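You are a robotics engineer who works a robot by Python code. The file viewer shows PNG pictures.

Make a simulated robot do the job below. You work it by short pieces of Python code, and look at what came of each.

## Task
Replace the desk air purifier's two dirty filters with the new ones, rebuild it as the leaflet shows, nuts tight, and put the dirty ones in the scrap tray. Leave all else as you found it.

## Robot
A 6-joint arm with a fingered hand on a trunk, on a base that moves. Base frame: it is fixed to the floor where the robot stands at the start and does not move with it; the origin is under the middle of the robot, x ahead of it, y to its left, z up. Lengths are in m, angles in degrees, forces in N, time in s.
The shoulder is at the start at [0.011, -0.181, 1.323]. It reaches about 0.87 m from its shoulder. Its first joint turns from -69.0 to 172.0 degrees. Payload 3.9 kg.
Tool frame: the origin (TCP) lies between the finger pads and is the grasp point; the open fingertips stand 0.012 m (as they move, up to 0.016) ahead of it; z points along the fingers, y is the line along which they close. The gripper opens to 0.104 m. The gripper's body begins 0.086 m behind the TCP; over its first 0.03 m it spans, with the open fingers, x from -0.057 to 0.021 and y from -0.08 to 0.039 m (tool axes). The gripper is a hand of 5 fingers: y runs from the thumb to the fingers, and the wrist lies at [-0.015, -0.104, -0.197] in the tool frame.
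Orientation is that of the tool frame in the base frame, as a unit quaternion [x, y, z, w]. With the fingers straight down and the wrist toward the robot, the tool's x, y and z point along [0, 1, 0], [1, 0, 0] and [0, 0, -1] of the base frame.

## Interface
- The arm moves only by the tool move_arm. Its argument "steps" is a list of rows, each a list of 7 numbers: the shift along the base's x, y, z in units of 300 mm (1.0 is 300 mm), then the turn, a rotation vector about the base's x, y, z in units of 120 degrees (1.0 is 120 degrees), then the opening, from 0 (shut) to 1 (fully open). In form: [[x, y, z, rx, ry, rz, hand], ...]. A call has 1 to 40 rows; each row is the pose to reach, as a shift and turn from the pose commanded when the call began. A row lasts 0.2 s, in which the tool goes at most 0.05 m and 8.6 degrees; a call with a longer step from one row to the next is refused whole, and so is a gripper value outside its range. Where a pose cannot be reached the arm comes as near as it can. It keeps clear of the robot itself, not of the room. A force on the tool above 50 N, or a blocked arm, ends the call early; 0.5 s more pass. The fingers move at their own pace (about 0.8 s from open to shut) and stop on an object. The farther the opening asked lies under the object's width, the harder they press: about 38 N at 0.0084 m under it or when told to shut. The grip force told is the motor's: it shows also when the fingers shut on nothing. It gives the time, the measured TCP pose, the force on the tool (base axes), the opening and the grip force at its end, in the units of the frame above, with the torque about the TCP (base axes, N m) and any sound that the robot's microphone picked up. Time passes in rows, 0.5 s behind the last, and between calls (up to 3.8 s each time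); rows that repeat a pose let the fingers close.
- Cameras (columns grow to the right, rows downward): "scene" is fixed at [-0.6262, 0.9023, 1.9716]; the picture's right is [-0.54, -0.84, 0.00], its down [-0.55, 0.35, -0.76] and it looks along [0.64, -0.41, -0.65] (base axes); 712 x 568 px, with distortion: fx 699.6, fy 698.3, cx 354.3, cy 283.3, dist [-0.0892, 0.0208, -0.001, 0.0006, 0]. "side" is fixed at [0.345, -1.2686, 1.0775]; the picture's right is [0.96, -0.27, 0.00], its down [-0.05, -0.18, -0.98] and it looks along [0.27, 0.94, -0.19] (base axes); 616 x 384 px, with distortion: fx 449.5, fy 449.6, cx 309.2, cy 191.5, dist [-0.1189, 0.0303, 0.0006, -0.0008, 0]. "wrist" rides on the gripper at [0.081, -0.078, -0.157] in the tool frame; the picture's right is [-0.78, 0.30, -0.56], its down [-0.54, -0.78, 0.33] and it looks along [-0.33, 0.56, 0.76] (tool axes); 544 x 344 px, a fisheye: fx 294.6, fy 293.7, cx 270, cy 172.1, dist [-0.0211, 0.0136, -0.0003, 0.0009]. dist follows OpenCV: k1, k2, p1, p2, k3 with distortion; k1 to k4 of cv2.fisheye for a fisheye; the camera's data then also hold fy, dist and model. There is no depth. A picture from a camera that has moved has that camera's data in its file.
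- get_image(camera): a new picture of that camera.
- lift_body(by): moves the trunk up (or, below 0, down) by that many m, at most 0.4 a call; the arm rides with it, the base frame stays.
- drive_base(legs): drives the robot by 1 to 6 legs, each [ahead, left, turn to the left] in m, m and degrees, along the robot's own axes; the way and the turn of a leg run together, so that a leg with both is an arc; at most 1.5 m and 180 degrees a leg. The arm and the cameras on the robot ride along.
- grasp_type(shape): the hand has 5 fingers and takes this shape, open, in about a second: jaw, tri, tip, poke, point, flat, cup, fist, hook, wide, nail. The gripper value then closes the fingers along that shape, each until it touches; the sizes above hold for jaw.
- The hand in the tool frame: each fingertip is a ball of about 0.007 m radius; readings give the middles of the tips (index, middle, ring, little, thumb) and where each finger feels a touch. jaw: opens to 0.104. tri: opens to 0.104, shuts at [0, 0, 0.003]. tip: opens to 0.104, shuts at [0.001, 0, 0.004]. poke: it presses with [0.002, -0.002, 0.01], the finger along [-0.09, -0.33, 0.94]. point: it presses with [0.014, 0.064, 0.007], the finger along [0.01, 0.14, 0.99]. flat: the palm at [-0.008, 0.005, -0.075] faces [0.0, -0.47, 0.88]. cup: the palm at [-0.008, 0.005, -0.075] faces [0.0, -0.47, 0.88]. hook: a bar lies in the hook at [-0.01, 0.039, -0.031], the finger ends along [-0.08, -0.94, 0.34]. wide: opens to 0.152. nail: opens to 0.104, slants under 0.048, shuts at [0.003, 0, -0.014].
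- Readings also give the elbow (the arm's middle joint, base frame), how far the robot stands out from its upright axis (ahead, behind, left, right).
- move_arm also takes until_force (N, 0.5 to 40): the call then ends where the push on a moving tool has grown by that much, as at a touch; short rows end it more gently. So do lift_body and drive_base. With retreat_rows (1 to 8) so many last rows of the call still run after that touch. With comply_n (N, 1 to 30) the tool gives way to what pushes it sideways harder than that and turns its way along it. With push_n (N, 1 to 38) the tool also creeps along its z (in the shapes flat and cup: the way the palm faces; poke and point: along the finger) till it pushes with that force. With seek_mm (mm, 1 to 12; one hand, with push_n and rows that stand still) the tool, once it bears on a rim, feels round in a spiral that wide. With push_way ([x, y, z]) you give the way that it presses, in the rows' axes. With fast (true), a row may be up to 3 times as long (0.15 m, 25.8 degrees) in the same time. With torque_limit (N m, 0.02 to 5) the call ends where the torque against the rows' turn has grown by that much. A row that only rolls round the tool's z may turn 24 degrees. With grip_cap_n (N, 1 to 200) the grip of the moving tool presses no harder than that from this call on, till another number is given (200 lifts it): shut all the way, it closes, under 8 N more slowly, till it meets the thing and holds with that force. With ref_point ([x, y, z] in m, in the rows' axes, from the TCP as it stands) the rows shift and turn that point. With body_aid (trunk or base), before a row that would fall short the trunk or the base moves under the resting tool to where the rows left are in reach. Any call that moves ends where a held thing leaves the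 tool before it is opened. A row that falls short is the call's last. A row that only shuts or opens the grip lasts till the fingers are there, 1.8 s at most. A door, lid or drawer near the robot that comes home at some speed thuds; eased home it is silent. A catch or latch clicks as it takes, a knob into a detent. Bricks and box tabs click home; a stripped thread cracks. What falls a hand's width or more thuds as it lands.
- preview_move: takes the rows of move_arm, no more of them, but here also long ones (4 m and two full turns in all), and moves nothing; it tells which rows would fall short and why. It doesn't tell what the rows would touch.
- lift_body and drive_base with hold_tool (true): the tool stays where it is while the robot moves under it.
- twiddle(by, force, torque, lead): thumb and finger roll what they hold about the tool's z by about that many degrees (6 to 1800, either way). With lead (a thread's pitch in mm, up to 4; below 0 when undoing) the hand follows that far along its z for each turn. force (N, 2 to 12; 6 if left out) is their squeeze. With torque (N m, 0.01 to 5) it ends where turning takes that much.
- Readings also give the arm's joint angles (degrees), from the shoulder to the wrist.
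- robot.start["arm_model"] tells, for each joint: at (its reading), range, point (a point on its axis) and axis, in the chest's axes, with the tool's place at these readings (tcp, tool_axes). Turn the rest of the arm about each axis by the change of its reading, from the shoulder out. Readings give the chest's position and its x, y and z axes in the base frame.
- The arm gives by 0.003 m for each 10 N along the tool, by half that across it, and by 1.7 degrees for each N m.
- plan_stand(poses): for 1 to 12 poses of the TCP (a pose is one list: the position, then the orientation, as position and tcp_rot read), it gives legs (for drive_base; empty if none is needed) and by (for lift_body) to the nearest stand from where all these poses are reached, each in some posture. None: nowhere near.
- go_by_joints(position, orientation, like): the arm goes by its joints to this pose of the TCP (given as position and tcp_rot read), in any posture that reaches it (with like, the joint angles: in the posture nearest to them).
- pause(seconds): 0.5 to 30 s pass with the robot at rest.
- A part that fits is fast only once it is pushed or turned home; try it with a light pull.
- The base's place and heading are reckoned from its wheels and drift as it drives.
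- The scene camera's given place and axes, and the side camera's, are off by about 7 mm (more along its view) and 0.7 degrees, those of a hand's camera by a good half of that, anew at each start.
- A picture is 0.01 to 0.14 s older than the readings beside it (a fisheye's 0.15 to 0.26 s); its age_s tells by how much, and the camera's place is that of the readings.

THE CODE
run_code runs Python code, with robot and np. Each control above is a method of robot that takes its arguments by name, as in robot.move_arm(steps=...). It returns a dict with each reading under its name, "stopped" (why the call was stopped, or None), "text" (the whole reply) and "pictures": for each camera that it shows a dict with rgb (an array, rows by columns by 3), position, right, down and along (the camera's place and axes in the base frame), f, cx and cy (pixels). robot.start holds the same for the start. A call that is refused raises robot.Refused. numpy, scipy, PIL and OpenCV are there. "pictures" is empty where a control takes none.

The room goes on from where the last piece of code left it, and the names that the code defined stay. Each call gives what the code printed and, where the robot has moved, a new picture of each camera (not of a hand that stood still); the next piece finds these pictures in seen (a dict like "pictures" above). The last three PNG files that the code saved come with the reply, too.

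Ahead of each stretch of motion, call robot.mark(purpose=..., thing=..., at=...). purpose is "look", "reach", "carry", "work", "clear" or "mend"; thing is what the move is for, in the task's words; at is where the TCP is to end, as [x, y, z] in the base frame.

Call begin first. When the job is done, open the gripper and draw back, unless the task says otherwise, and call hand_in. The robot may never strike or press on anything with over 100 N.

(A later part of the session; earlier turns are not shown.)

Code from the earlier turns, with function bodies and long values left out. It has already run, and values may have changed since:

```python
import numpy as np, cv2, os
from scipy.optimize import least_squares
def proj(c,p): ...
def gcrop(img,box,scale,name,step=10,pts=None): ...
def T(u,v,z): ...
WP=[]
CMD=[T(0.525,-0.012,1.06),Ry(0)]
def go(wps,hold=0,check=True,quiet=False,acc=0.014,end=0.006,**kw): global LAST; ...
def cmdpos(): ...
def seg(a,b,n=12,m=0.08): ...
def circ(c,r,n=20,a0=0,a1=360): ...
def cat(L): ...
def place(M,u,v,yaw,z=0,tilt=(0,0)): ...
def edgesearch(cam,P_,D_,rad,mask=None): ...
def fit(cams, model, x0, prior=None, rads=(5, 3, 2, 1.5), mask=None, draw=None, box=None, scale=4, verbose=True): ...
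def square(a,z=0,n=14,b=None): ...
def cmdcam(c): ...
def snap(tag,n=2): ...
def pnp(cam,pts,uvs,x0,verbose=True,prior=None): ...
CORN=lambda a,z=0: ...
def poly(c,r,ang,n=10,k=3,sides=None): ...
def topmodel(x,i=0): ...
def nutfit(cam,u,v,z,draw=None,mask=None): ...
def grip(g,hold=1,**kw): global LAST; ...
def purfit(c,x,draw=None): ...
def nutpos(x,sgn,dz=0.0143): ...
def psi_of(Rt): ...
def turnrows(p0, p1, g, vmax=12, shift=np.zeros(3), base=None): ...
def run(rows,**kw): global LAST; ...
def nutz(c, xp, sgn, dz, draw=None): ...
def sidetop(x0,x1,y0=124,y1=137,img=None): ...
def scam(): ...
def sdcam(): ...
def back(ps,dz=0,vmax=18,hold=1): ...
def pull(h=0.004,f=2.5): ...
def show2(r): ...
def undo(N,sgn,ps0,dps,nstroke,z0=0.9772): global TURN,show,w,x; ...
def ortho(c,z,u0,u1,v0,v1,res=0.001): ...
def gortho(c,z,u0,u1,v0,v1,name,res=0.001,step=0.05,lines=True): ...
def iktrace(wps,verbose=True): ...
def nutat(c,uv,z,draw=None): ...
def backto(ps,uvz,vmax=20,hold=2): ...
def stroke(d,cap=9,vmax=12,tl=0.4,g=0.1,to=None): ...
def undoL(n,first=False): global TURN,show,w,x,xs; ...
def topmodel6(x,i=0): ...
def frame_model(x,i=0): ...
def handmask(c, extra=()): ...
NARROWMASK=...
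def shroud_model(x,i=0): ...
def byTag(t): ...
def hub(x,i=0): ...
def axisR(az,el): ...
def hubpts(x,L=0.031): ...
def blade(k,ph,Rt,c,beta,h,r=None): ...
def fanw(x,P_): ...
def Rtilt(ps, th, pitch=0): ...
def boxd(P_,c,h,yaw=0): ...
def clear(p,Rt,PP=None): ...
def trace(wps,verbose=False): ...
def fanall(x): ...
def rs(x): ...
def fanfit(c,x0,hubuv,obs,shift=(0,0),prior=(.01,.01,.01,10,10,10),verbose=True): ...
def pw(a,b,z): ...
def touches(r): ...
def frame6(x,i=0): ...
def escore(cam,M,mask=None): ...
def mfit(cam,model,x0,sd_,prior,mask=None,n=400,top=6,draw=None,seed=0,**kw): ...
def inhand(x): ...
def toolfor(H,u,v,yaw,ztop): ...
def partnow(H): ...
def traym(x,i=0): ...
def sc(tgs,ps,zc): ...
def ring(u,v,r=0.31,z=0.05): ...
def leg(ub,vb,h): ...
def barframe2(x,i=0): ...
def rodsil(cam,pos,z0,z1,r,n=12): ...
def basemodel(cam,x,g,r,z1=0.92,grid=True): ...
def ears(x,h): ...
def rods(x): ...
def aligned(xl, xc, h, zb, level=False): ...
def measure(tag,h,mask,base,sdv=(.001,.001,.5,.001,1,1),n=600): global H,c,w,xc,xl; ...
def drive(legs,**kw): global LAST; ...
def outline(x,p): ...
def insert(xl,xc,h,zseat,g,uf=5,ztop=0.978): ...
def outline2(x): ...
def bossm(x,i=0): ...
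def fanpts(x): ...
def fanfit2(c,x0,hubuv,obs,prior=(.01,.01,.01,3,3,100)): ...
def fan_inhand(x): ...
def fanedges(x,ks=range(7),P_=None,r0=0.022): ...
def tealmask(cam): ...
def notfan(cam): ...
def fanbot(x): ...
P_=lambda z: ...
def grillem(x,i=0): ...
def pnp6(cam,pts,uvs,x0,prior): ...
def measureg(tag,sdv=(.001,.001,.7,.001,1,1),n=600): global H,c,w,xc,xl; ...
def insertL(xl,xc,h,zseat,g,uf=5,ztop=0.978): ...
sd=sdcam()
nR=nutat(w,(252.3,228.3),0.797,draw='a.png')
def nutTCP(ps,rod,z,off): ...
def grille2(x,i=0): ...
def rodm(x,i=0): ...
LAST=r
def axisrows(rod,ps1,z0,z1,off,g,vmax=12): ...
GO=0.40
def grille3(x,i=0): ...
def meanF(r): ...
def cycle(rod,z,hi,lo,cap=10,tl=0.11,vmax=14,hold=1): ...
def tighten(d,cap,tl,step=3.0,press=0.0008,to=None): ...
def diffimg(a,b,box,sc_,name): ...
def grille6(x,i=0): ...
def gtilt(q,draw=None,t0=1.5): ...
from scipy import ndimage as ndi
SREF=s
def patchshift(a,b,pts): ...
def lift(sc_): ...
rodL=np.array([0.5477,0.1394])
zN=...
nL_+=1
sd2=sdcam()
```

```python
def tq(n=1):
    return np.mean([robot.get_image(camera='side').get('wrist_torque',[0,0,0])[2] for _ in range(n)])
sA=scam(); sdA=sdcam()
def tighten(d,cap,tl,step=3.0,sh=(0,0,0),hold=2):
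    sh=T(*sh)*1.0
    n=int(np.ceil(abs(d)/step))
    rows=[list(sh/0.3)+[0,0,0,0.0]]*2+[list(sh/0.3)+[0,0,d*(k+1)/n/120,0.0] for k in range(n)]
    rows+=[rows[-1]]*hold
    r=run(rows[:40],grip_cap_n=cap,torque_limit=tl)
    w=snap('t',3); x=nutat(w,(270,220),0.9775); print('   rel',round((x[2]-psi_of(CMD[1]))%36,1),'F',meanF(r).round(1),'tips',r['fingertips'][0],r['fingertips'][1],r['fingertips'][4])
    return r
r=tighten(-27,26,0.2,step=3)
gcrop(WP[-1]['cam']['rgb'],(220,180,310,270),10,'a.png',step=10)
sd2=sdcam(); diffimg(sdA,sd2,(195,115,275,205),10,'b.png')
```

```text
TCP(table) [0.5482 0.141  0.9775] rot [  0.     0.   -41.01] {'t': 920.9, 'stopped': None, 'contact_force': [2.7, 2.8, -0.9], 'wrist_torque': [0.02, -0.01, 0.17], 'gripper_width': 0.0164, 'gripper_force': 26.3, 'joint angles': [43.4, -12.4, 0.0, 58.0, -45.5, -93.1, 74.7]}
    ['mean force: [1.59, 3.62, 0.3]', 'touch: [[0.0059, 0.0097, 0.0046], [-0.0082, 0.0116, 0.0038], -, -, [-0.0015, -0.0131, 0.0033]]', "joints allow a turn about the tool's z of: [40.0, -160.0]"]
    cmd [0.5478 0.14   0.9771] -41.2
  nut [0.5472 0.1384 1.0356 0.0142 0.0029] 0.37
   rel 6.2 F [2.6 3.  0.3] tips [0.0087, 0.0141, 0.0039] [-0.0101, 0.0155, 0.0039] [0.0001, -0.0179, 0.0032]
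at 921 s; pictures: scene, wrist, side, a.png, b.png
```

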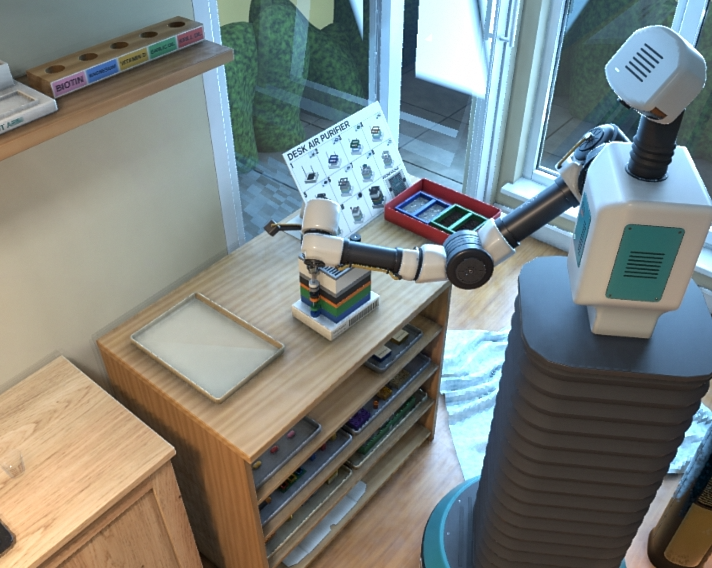

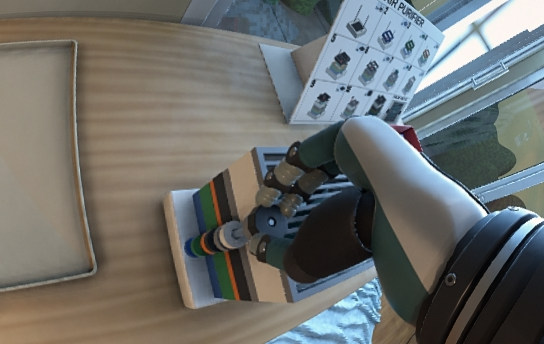

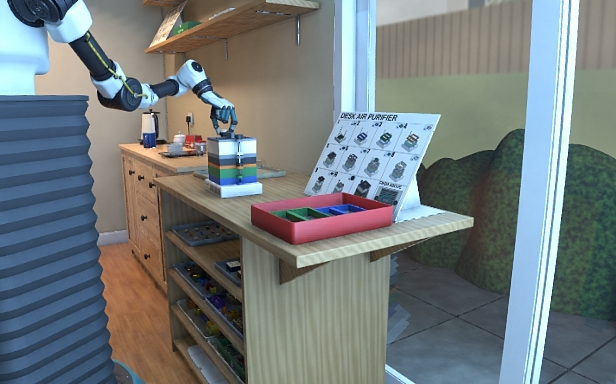

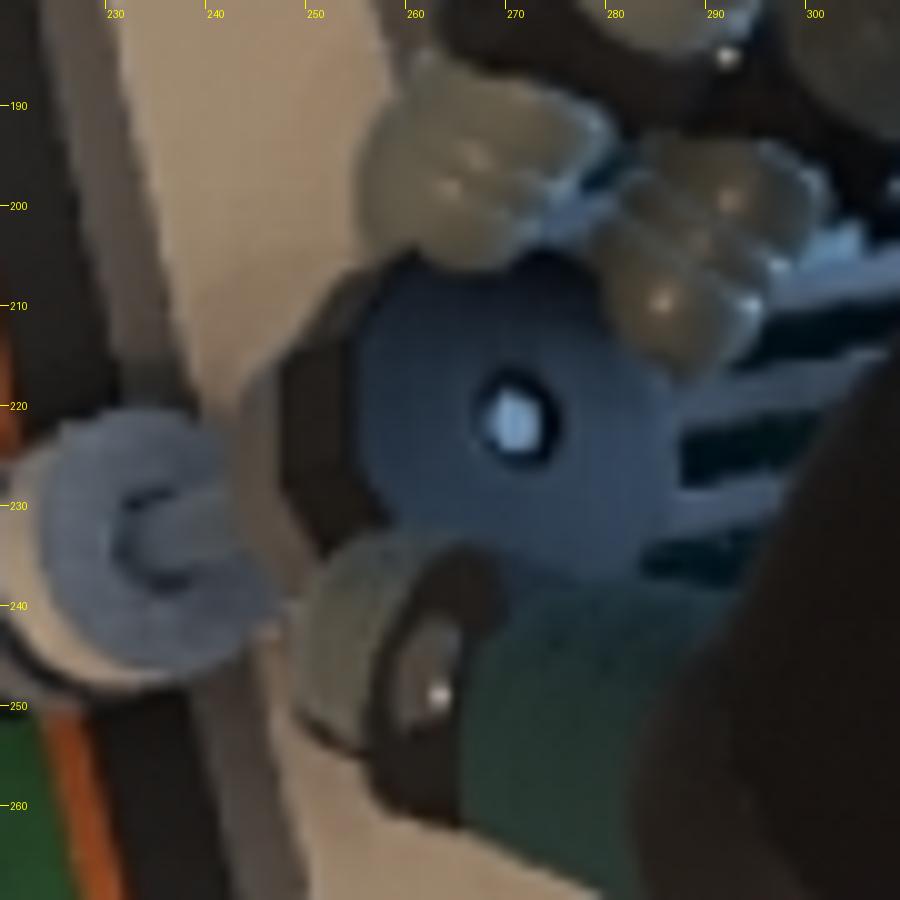

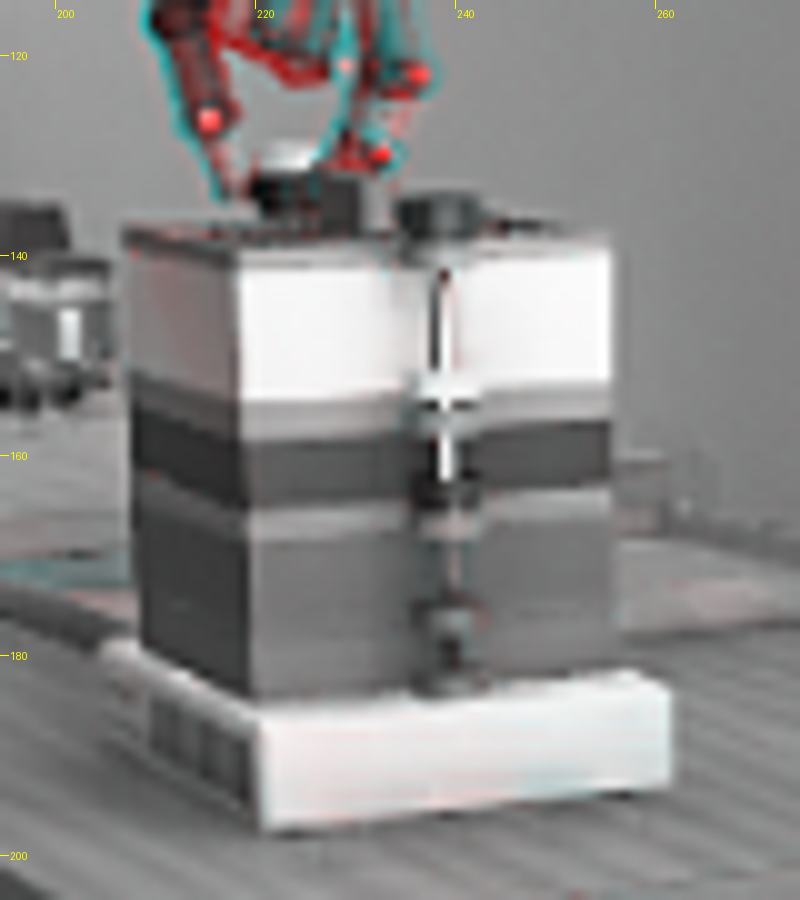

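```python
sh=T(0.5478,0.1396,0.9770)-CMD[0]
r=run([[0,0,0,0,0,0,GO]]+turnrows(0,69-psi_of(CMD[1]),GO,22,sh)); assert r['stopped'] is None
w=snap('t0',3); x=nutat(w,(270,220),0.9775,draw='c.png'); print('rel',(x[2]-psi_of(CMD[1]))%36)
r=tighten(-102,36,0.36,step=3.5)
gcrop(WP[-1]['cam']['rgb'],(220,180,310,270),10,'a.png',step=10)
sd2=sdcam(); diffimg(sdA,sd2,(195,115,275,205),10,'b.png')
```

```text
TCP(table) [0.546  0.1396 0.9767] rot [-0.1  -0.07 69.08] {'t': 924.0, 'stopped': None, 'contact_force': [0.2, 0.3, 0.2], 'wrist_torque': [-0.01, -0.01, -0.04], 'gripper_width': 0.0411, 'gripper_force': 0.1, 'joint angles': [37.0, 7.2, 0.0, 81.4, 28.4, -87.8, -33.4]}
    ["joints allow a turn about the tool's z of: [150.0, -50.0]"]
    cmd [0.5478 0.1396 0.977 ] 69.0
  nut [ 0.5473  0.1394 18.153   0.0139  0.0018] 0.23
rel 21.153171660416533
TCP(table) [0.5423 0.14   0.9816] rot [ -0.04   0.26 -32.81] {'t': 935.2, 'stopped': None, 'contact_force': [-8.8, -3.7, 8.3], 'wrist_torque': [-0.08, 0.25, 0.24], 'gripper_width': 0.0001, 'gripper_force': 36.0, 'joint angles': [40.6, -12.5, 0.0, 63.7, -44.2, -90.4, 65.5]}
    ['mean force: [-9.33, -3.75, 6.96]', 'touch: [[0.0107, 0.015, 0.0048], -, -, -, [-0.0009, -0.0068, 0.007]]', "joints allow a turn about the tool's z of: [50.0, -160.0]"]
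    cmd [0.5478 0.1396 0.977 ] -33.0
  nut [0.5474 0.1378 4.6511 0.0138 0.0036] 0.42
   rel 1.7 F [-10.   -0.8   7. ] tips [0.0104, 0.0162, 0.0054] [-0.01, -0.0061, -0.0026] [-0.0003, -0.0037, -0.0002]
at 935 s; pictures: scene, wrist, side, c.png, a.png, b.png
```

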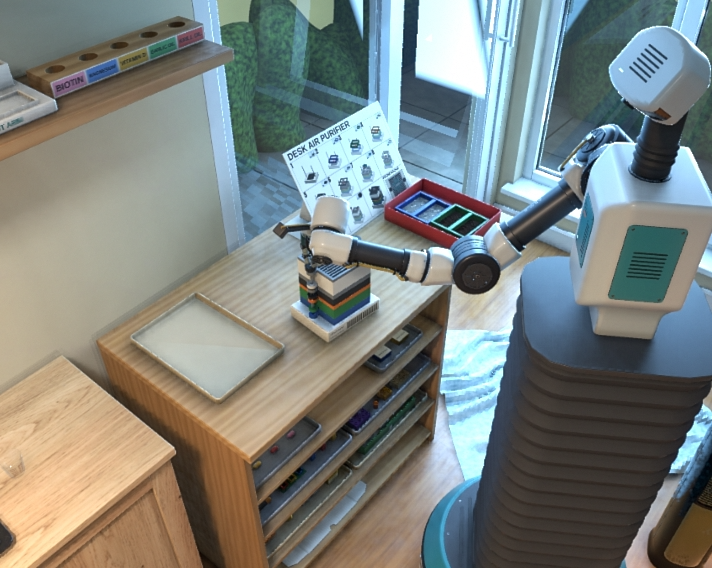

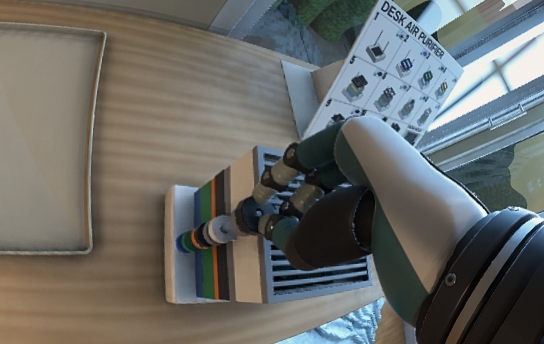

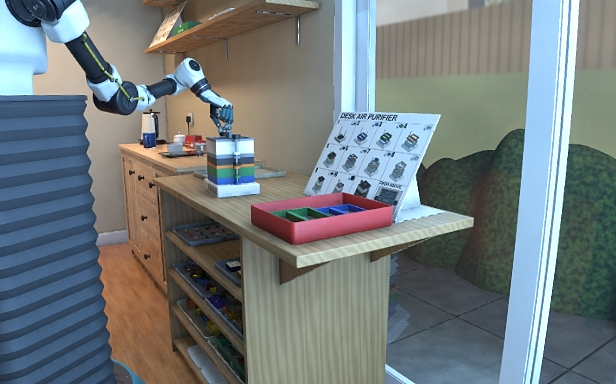

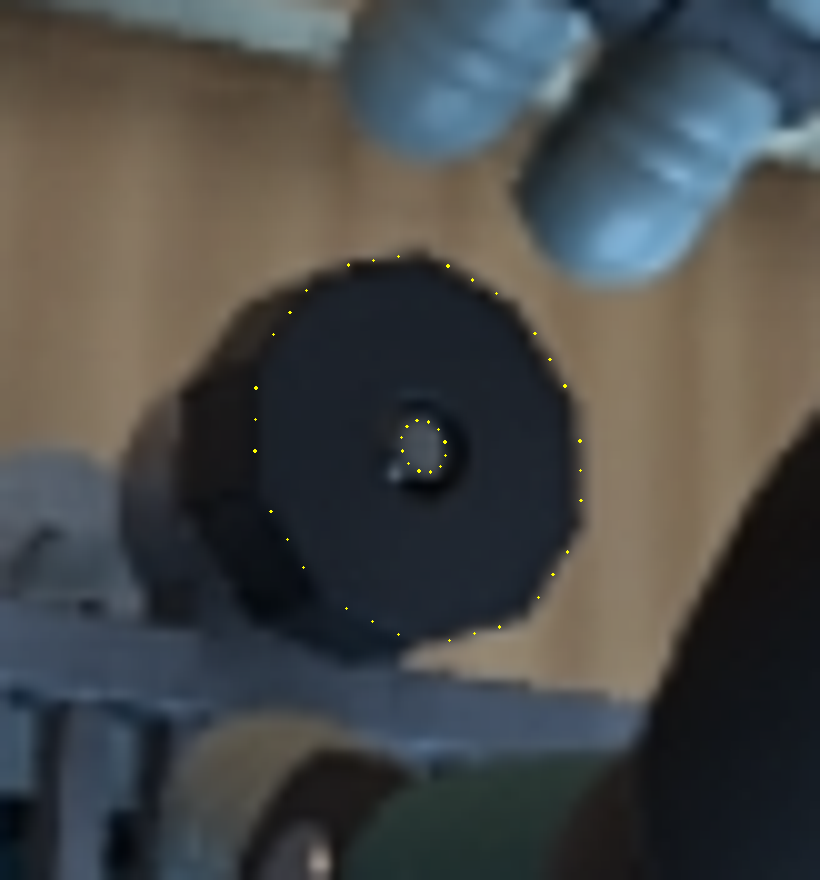

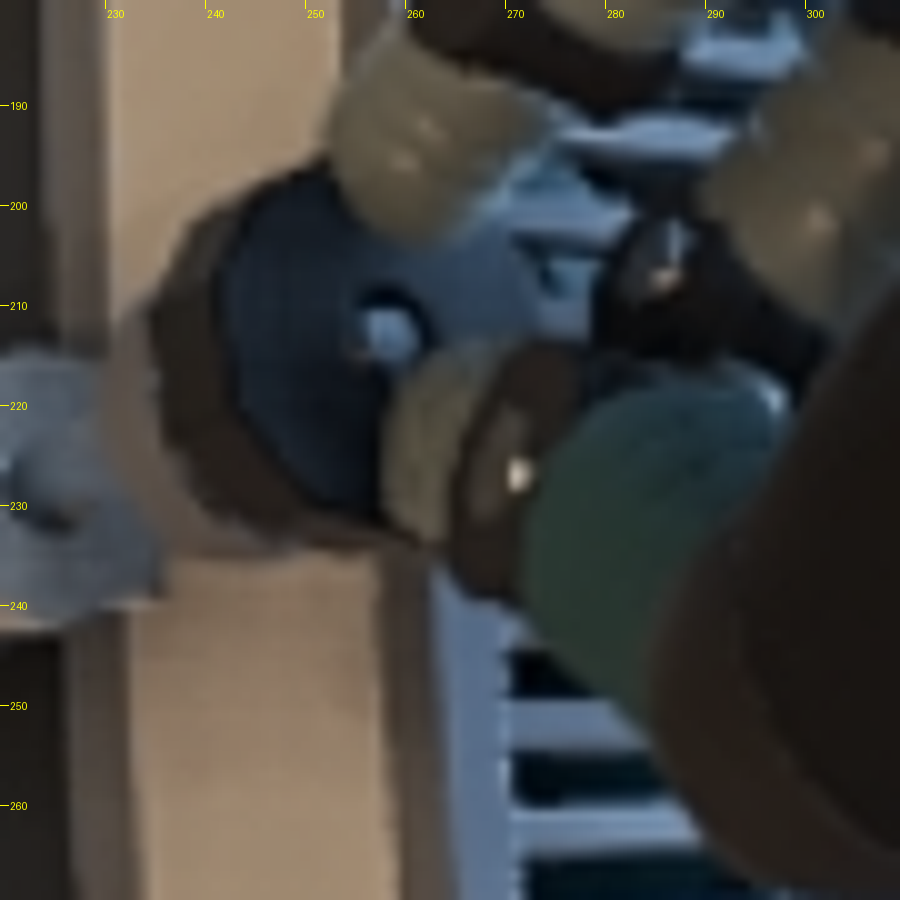

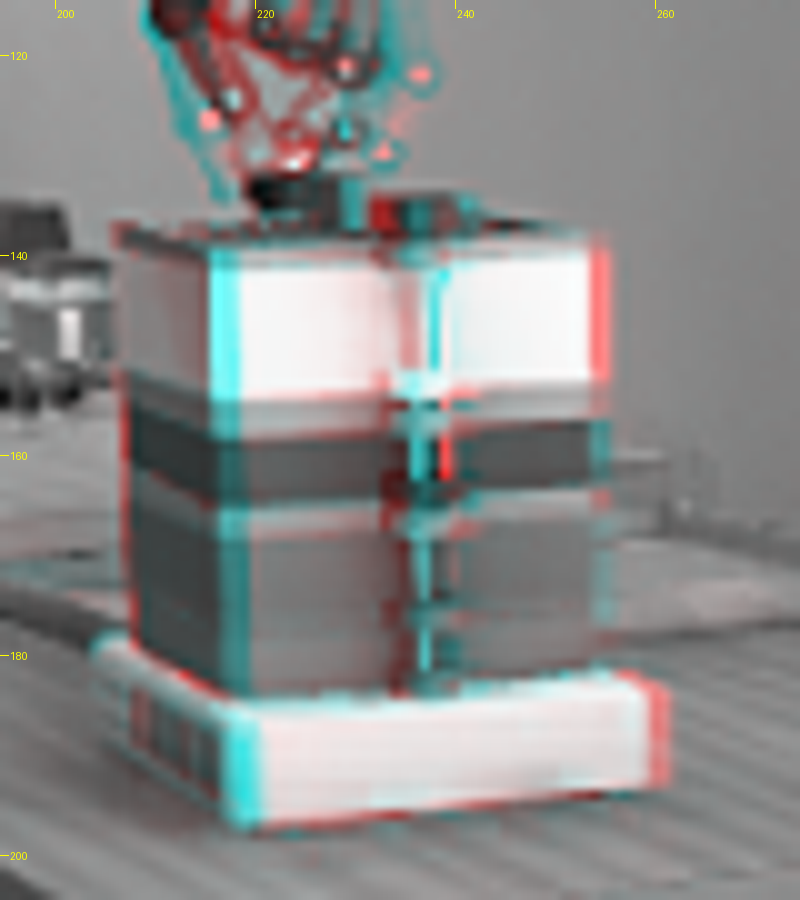

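```python
robot.mark(purpose="mend",thing="left nut (fingers slipped off)",at=[float(v) for v in T(0.544,0.140,0.994)])
r=go([((0.5435,0.140,0.9835),-33,0.05,0.004,0.001),((0.544,0.140,0.994),-33,0.42,0.005)],hold=2,end=0.003,grip_cap_n=10)
w=snap('L slipped',6); c=w['cam']
x=nutat(w,(254,222),0.9775,draw='c.png')
gcrop(c['rgb'],(160,130,380,320),4.5,'a.png',step=20)
s2=scam(); diffimg(SREF,s2,(280,230,390,350),8,'b.png')
```

```text
TCP(table) [0.5444 0.14   0.9934] rot [ -0.03  -0.16 -33.13] {'t': 936.7, 'stopped': None, 'contact_force': [-0.3, 0.5, -0.2], 'wrist_torque': [0.01, -0.01, 0.02], 'gripper_width': 0.0428, 'gripper_force': 0.0, 'joint angles': [41.0, -13.0, 0.0, 65.7, -45.1, -92.1, 64.5]}
    ['mean force: [-0.24, 0.28, 0.23]', "joints allow a turn about the tool's z of: [50.0, -160.0]"]
    cmd [0.544 0.14  0.994] rows 7
  nut [0.5475 0.1438 4.9854 0.0144 0.0011] 0.37
at 937 s; pictures: scene, wrist, side, c.png, a.png, b.png
```

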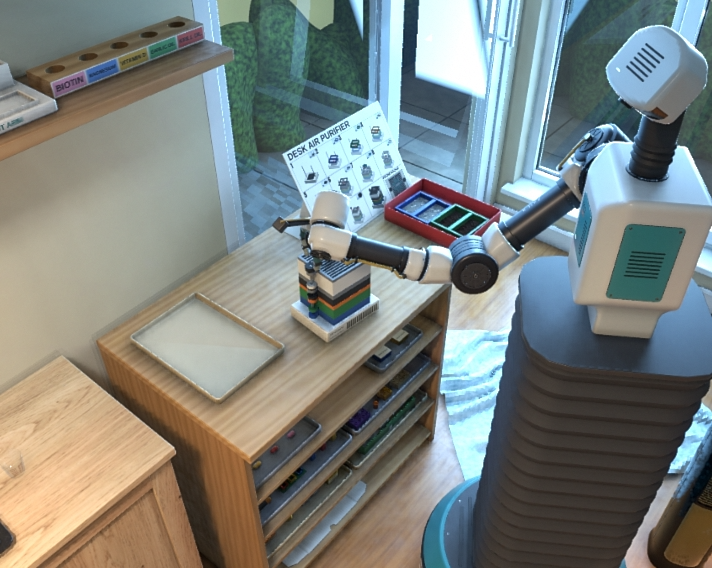

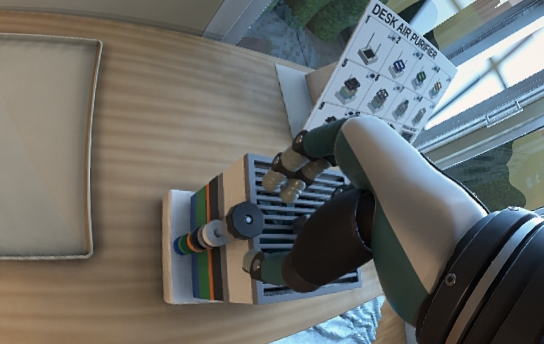

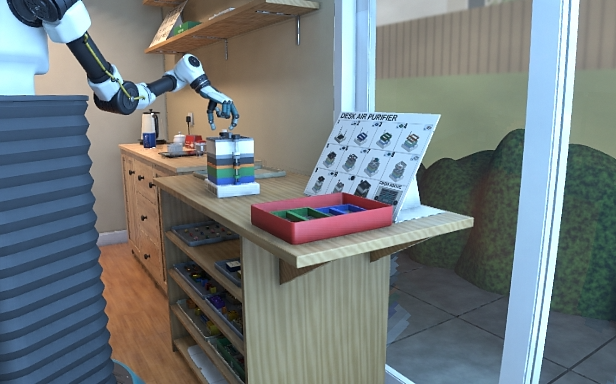

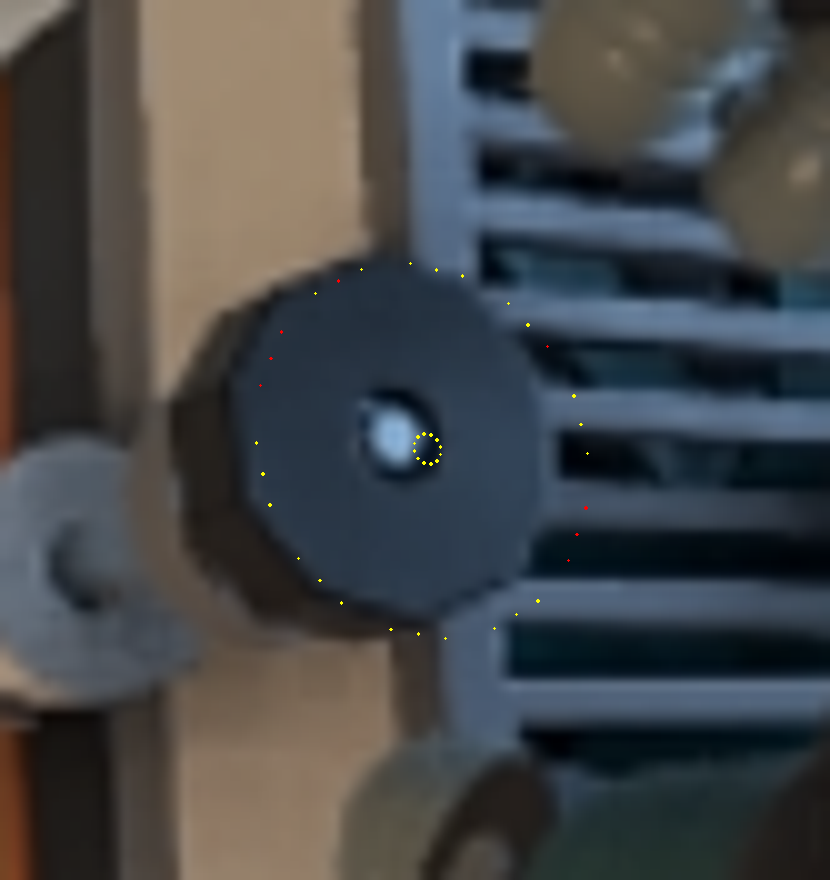

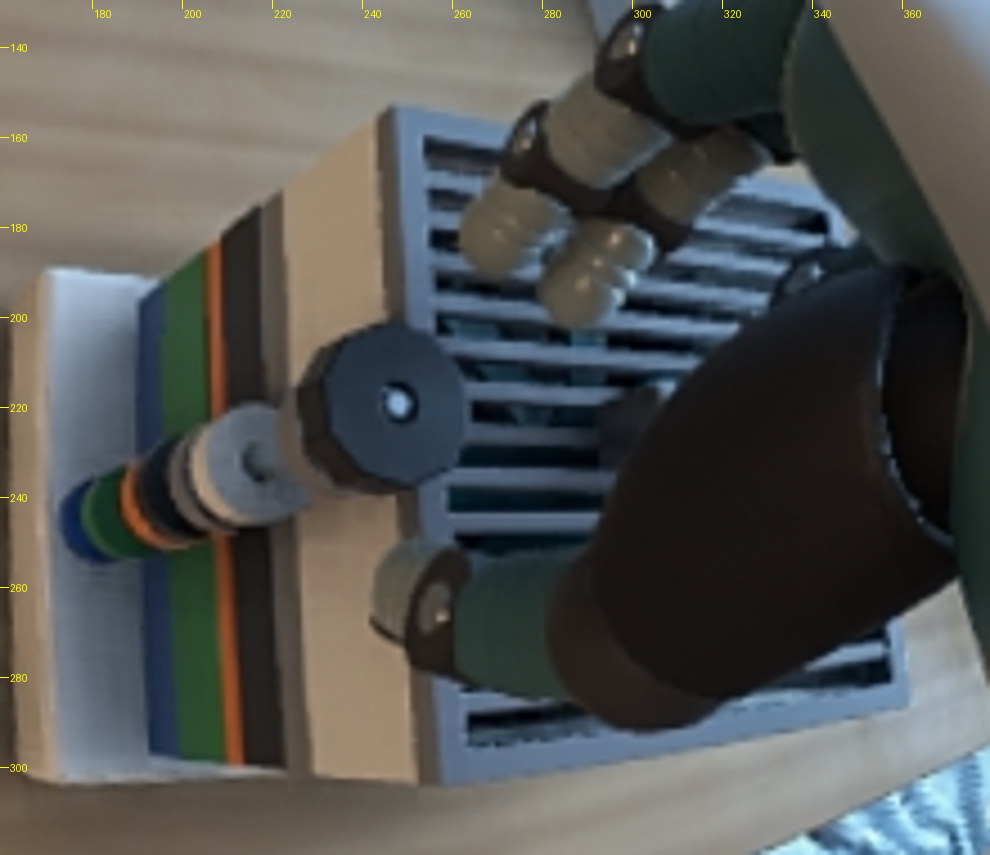

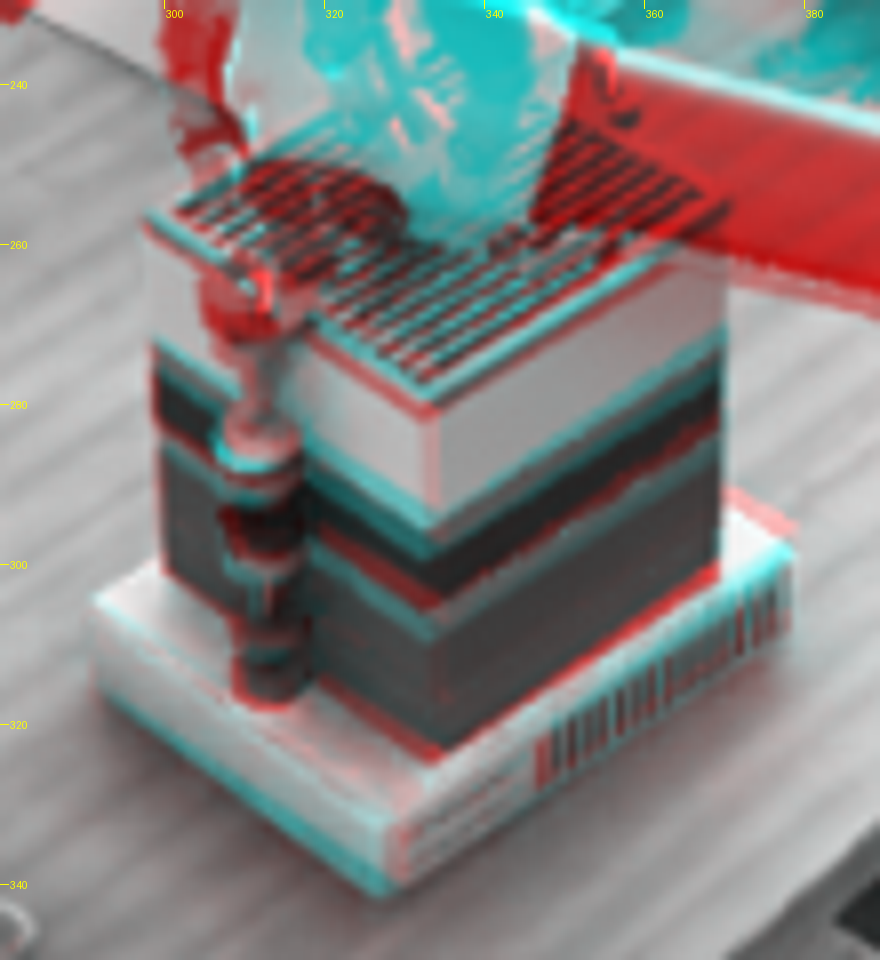

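```python
x=nutat(w,(247.6,218.6),0.9775,draw='c.png'); nutL=x.copy()
xc=mfit(c,lambda x,i:outline2(x),[0.539,0.072,-6.3],(.002,.002,1),[.01,.01,3],None,n=500,draw='a.png'); print(xc,rods(xc))
xg=mfit(c,grille6,[*xc,0.9637,0,0],(.001,.001,.7,.001,.5,.3),[.01,.01,5,.01,5,5],NARROWMASK,n=1000,draw='b.png'); print(ears(xg,0))
print(byTag('t0')['q'], LAST['text'])
```

```text
nut [0.5487 0.146  9.3452 0.0138 0.0018] 0.29
score 5.42 fit n 41 med 0.2 inl 0.83 x [ 0.5406  0.0706 -5.874 ]
[ 0.5406  0.0706 -5.874 ] [[ 0.548   0.1429]
 [ 0.5331 -0.0017]]
score 6.24 fit n 42 med 0.21 inl 0.83 x [ 0.5387  0.0759 -6.9847  0.9648  2.596   2.7268]
[[0.5476 0.1479 0.9681]
 [0.5298 0.0038 0.9615]]
[ 37.    7.2   0.   81.4  28.4 -87.8 -33.4] t: 936.7
position: [0.4766, 0.2981, 0.9934]
tcp_rot: [0.796, 0.605, 0.001, 0.001]
contact_force: [-0.3, 0.5, -0.2]
mean force: [-0.24, 0.28, 0.23]
wrist_torque: [0.01, -0.01, 0.02]
gripper_width: 0.0428
gripper_force: 0.0
shape: tri
fingertips: [[0.0083, 0.0294, 0.0042], [-0.0085, 0.029, 0.0037], [-0.0247, -0.007, -0.0549], [-0.0358, -0.0078, -0.0623], [-0.0002, -0.0301, 0.0035]]
joint angles: [41.0, -13.0, 0.0, 65.7, -45.1, -92.1, 64.5]
elbow: [0.1666, 0.1015, 1.0973]
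joints allow a turn about the tool's z of: [50.0, -160.0]
trunk travel left (down, up): [-0.426, 0.031]
robot x, y, heading: [-0.0756, -0.0154, 49.5]
stands out: [0.636, 0.3, 0.284, 0.296]
chest position: [-0.0914, -0.037, 1.3242]
chest axes: [[0.6512, 0.7589, -0.0049], [-0.7589, 0.6512, 0.0015], [0.0043, 0.0027, 1.0]]
at 937 s; pictures: c.png, a.png, b.png
```

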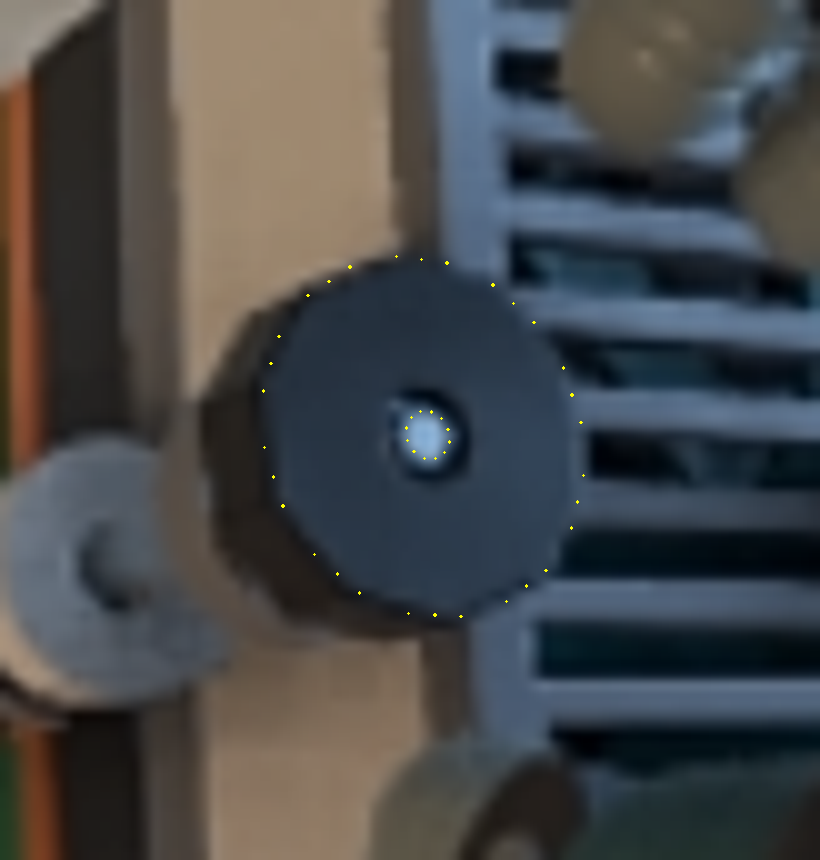

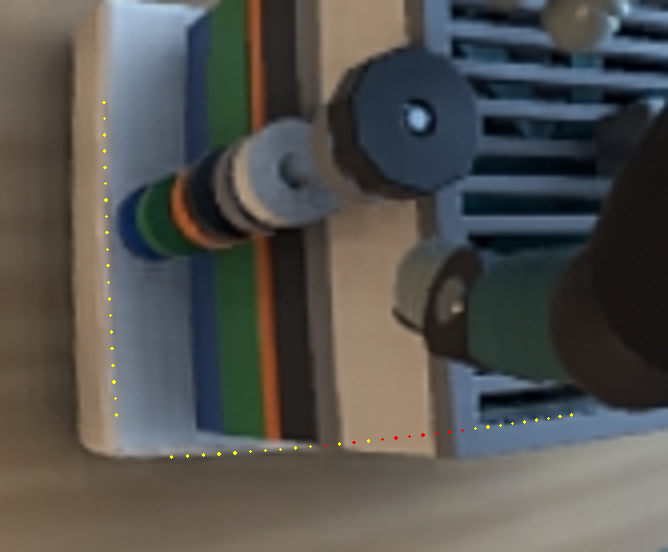

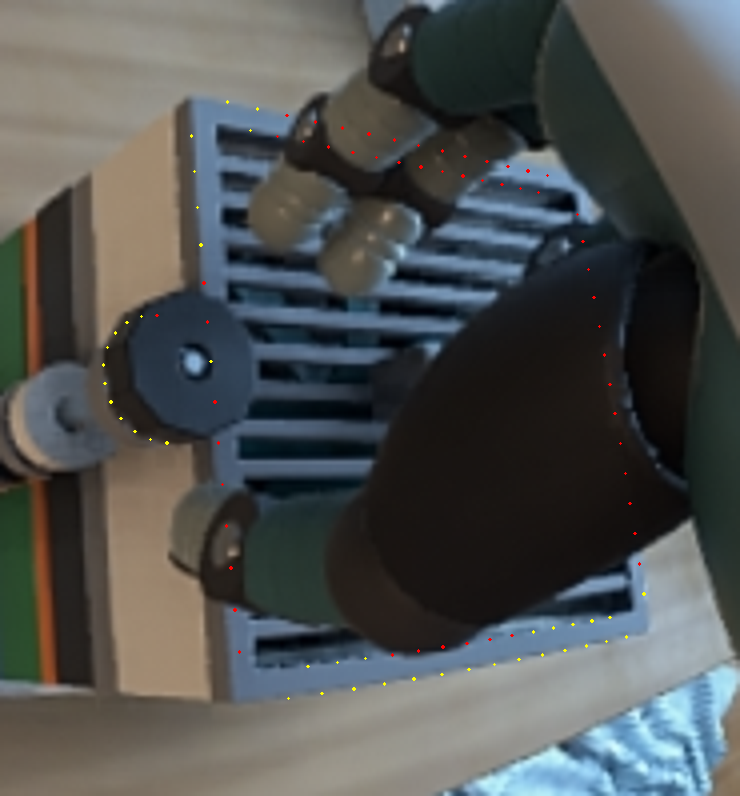

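```python
rodL=np.array([0.5486,0.1458]); PC=np.array([0.5398,0.0735]); PY=-7.0
robot.mark(purpose="work",thing="left nut",at=[float(v) for v in T(*rodL,0.9757)])
r=go([((*rodL,0.990),-14,0.42,0.04,0.002),((*rodL,0.9757),-10,0.42,0.005)],hold=2,end=0.003)
w=snap('t0',4); x=nutat(w,(269,220),0.9773,draw='c.png'); print('rel',(x[2]-psi_of(CMD[1]))%36,(T(x[0],x[1],0.9773)-CMD[0])@CMD[1],touches(r))
gcrop(w['cam']['rgb'],(220,170,320,270),9,'a.png',step=10)
```

```text
TCP(table) [0.5479 0.1446 0.9749] rot [-0.16  0.02 -9.9 ] {'t': 939.1, 'stopped': None, 'contact_force': [0.2, -0.1, 0.4], 'wrist_torque': [0.0, -0.01, -0.03], 'gripper_width': 0.043, 'gripper_force': 0.0, 'joint angles': [35.7, -11.0, 0.0, 73.6, -35.1, -82.1, 42.4]}
    ['mean force: [-0.05, 0.13, 0.02]', "joints allow a turn about the tool's z of: [70.0, -130.0]"]
    cmd [0.5486 0.1458 0.9757] rows 12
  nut [ 0.549   0.1453 27.4352  0.0138  0.0019] 0.3
rel 1.4352416366173841 [-0.0004  0.0005 -0.0016] []
at 939 s; pictures: scene, wrist, side, c.png, a.png
```

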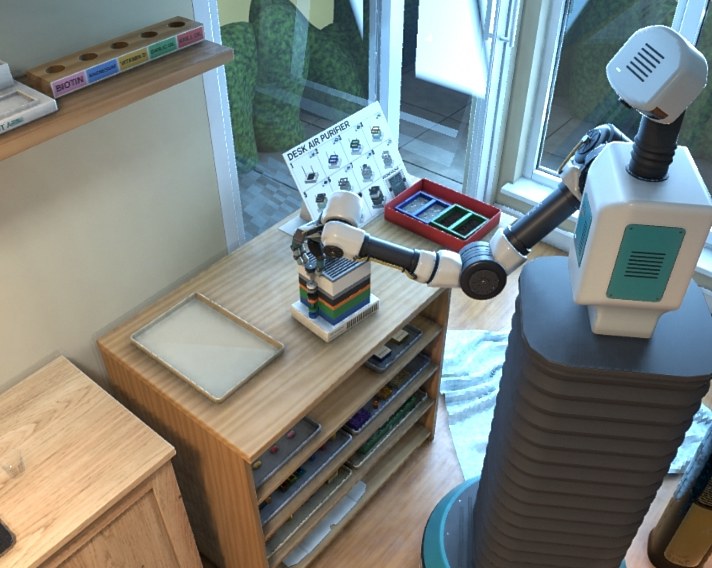

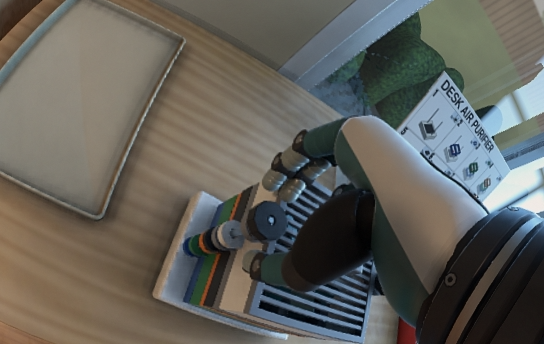

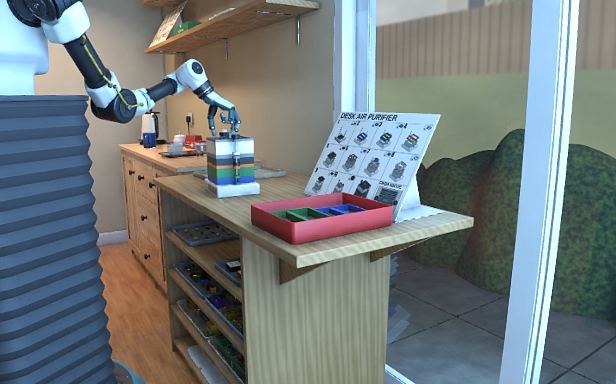

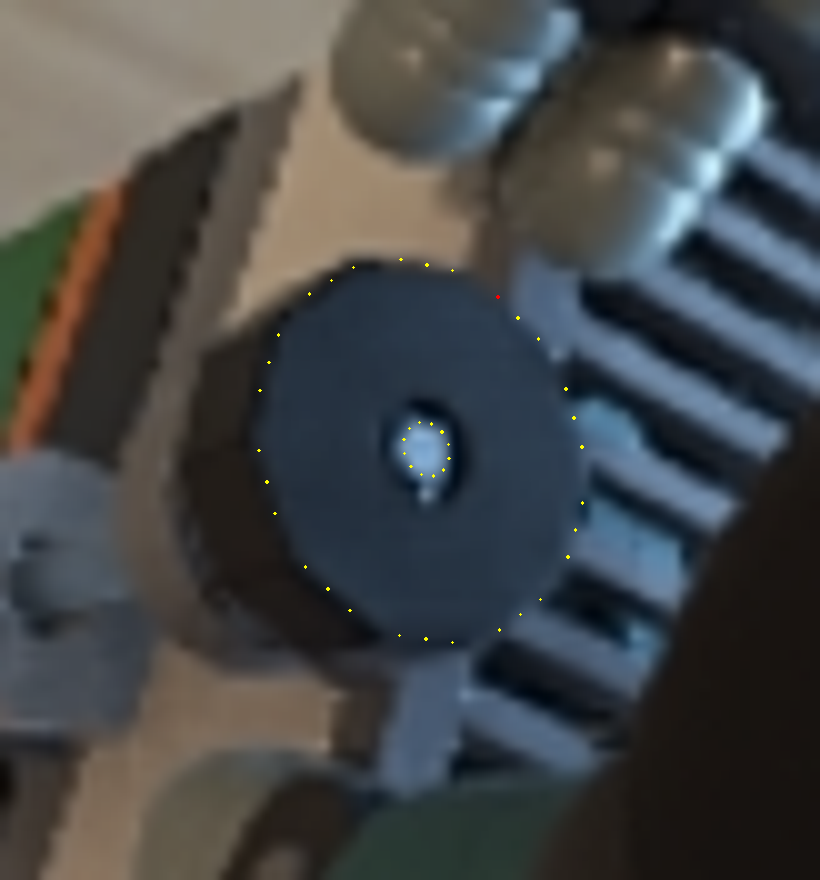

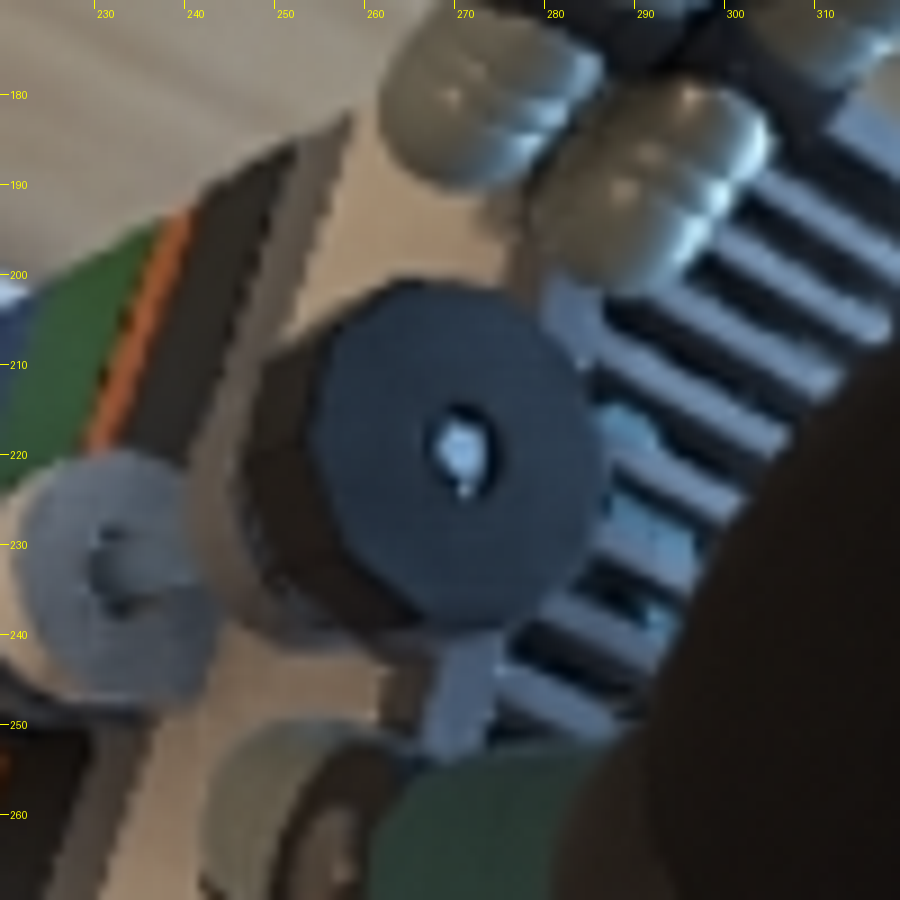

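```python
def nutphase(q,x,z=0.9773,mask=None,verbose=True):
    cam=q['cam']; img=cam['rgb'].astype(float)
    th=np.radians(np.arange(0,360,2.0)); rr=np.arange(0.0115,0.0158,0.0001)
    P=np.array([[T(x[0]+r_*np.cos(t),x[1]+r_*np.sin(t),z) for r_ in rr] for t in th])
    uv=proj(cam,P.reshape(-1,3)); V=np.stack([ndi.map_coordinates(img[...,k],[uv[:,1],uv[:,0]],order=3) for k in range(3)],1).reshape(len(th),len(rr),3)
    V=np.sqrt(np.maximum(V,1)); g=np.linalg.norm(ndi.gaussian_filter1d(V,3,axis=1,order=1),axis=2)
    re_=rr[g.argmax(1)]; wt=np.minimum(g.max(1),np.median(g.max(1)))*((re_>0.012)&(re_<0.0152))
    A=np.c_[np.ones(len(th)),np.cos(th),np.sin(th),np.cos(2*th),np.sin(2*th),np.cos(3*th),np.sin(3*th),np.cos(10*th),np.sin(10*th)]
    o=least_squares(lambda p:(A@p-re_)*wt/wt.max()/0.0002,np.r_[0.0135,np.zeros(8)],loss='cauchy'); p=o.x
    ang=np.degrees(np.arctan2(p[8],p[7]))/10%36
    if verbose: print(q['tag'],'psi',round(psi_of(q['cmdR']),1),'vertex',round(ang,1),'amp mm',round(np.hypot(p[7],p[8])*1000,2),'centre',(np.array(x[:2])+p[1:3]).round(4),'rel',round((ang-psi_of(q['cmdR']))%36,1))
    return ang,np.array(x[:2])+p[1:3]
nutphase(w,x); nutphase(byTag('L slipped'),nutL)
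q=[q for q in WP if q['tag']=='t0'][0]; nutphase(q,[0.5473,0.1394])
nutphase(byTag('above nutR 2'),nR,0.797); nutphase(byTag('u4'),[0.5393,-0.0069],0.9778); nutphase(byTag('u3'),[0.5385,-0.0059],0.9775)
```

```text
t0 psi -10.0 vertex 34.6 amp mm 0.16 centre [0.5488 0.1452] rel 8.6
L slipped psi -33.0 vertex 35.8 amp mm 0.23 centre [0.5487 0.1456] rel 32.8
t0 psi 69.0 vertex 18.8 amp mm 0.23 centre [0.5473 0.1395] rel 21.8
above nutR 2 psi -10.0 vertex 9.9 amp mm 0.26 centre [ 0.4944 -0.261 ] rel 19.9
u4 psi 94.0 vertex 24.3 amp mm 0.21 centre [ 0.5391 -0.0067] rel 2.3
u3 psi -26.0 vertex 12.7 amp mm 0.21 centre [ 0.5384 -0.0057] rel 2.7
at 939 s; pictures: none, as the robot has not moved
```

```python
rodL=np.array([0.5488,0.1456])
sh=T(*rodL,0.9757)-CMD[0]
rows=turnrows(0,27,0.38,12,sh); rows+=[rows[-1][:6]+[0.0]]*3
r=run(rows,grip_cap_n=26); print(meanF(r),touches(r),r['fingertips'])
def turnchk(d,tl,step=2.5,sh=(0,0,0),cap=None):
    sh=T(*sh); n=int(np.ceil(abs(d)/step))
    rows=[list(sh/0.3*min(1,(k+1)/2))+[0,0,d*(k+1)/n/120,0.0] for k in range(n)]; rows+=[rows[-1]]*2
    kw={} if cap is None else dict(grip_cap_n=cap)
    r=run(rows,torque_limit=tl,**kw); print('   F',meanF(r).round(1),'tips',r['fingertips'][0],r['fingertips'][1],r['fingertips'][4]); return r
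if np.linalg.norm(meanF(r)[:2])<5:
    r=turnchk(-15,0.36)
    w=snap('t',4); nutphase(w,rodL,0.9773)
    gcrop(w['cam']['rgb'],(220,170,320,270),9,'a.png',step=10)
```

```text
TCP(table) [0.5476 0.1446 0.9748] rot [ 0.09  0.07 17.12] {'t': 942.4, 'stopped': None, 'contact_force': [-0.9, 0.3, 0.5], 'wrist_torque': [-0.02, -0.04, -0.07], 'gripper_width': 0.017, 'gripper_force': 26.4, 'joint angles': [32.6, -6.3, 0.0, 82.9, -15.4, -79.4, 14.3]}
    ['mean force: [-0.52, 0.25, 0.12]', 'touch: [[0.0062, 0.0117, 0.0036], [-0.0066, 0.0112, 0.0039], -, -, [0.0004, -0.013, 0.0029]]', "joints allow a turn about the tool's z of: [90.0, -100.0]"]
    cmd [0.5488 0.1456 0.9757] 17.0
[-0.4201  0.3955  0.12  ] [('I', [0.5582, 0.1549, 0.9721], 'ball z 0.9720'), ('M', [0.5614, 0.1426, 0.9718], 'ball z 0.9717'), ('T', [0.5363, 0.1422, 0.9728], 'ball z 0.9729')] [[0.0086, 0.0158, 0.0037], [-0.0085, 0.0161, 0.004], [-0.0249, -0.0059, -0.063], [-0.0357, -0.007, -0.0677], [0.0023, -0.0176, 0.0028]]
TCP(table) [0.548  0.1474 0.9761] rot [0.   0.   2.19] {'t': 944.1, 'stopped': None, 'contact_force': [-3.3, 4.8, -1.1], 'wrist_torque': [-0.02, -0.01, 0.18], 'gripper_width': 0.0167, 'gripper_force': 25.9, 'joint angles': [33.8, -9.3, 0.0, 78.6, -27.1, -80.0, 29.4]}
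    ['mean force: [-2.59, 3.74, -0.37]', 'touch: [[0.007, 0.0103, 0.0033], [-0.0088, 0.0132, 0.0041], -, -, [-0.0031, -0.0138, 0.0015]]', "joints allow a turn about the tool's z of: [80.0, -120.0]"]
    cmd [0.5488 0.1456 0.9757] 2.0
   F [-1.3  4.3 -0.4] tips [0.0105, 0.0139, 0.0031] [-0.0089, 0.0168, 0.0041] [-0.0027, -0.0186, 0.0022]
t psi 2.0 vertex 28.3 amp mm 0.26 centre [0.5494 0.1445] rel 26.3
at 944 s; pictures: scene, wrist, side, a.png
```

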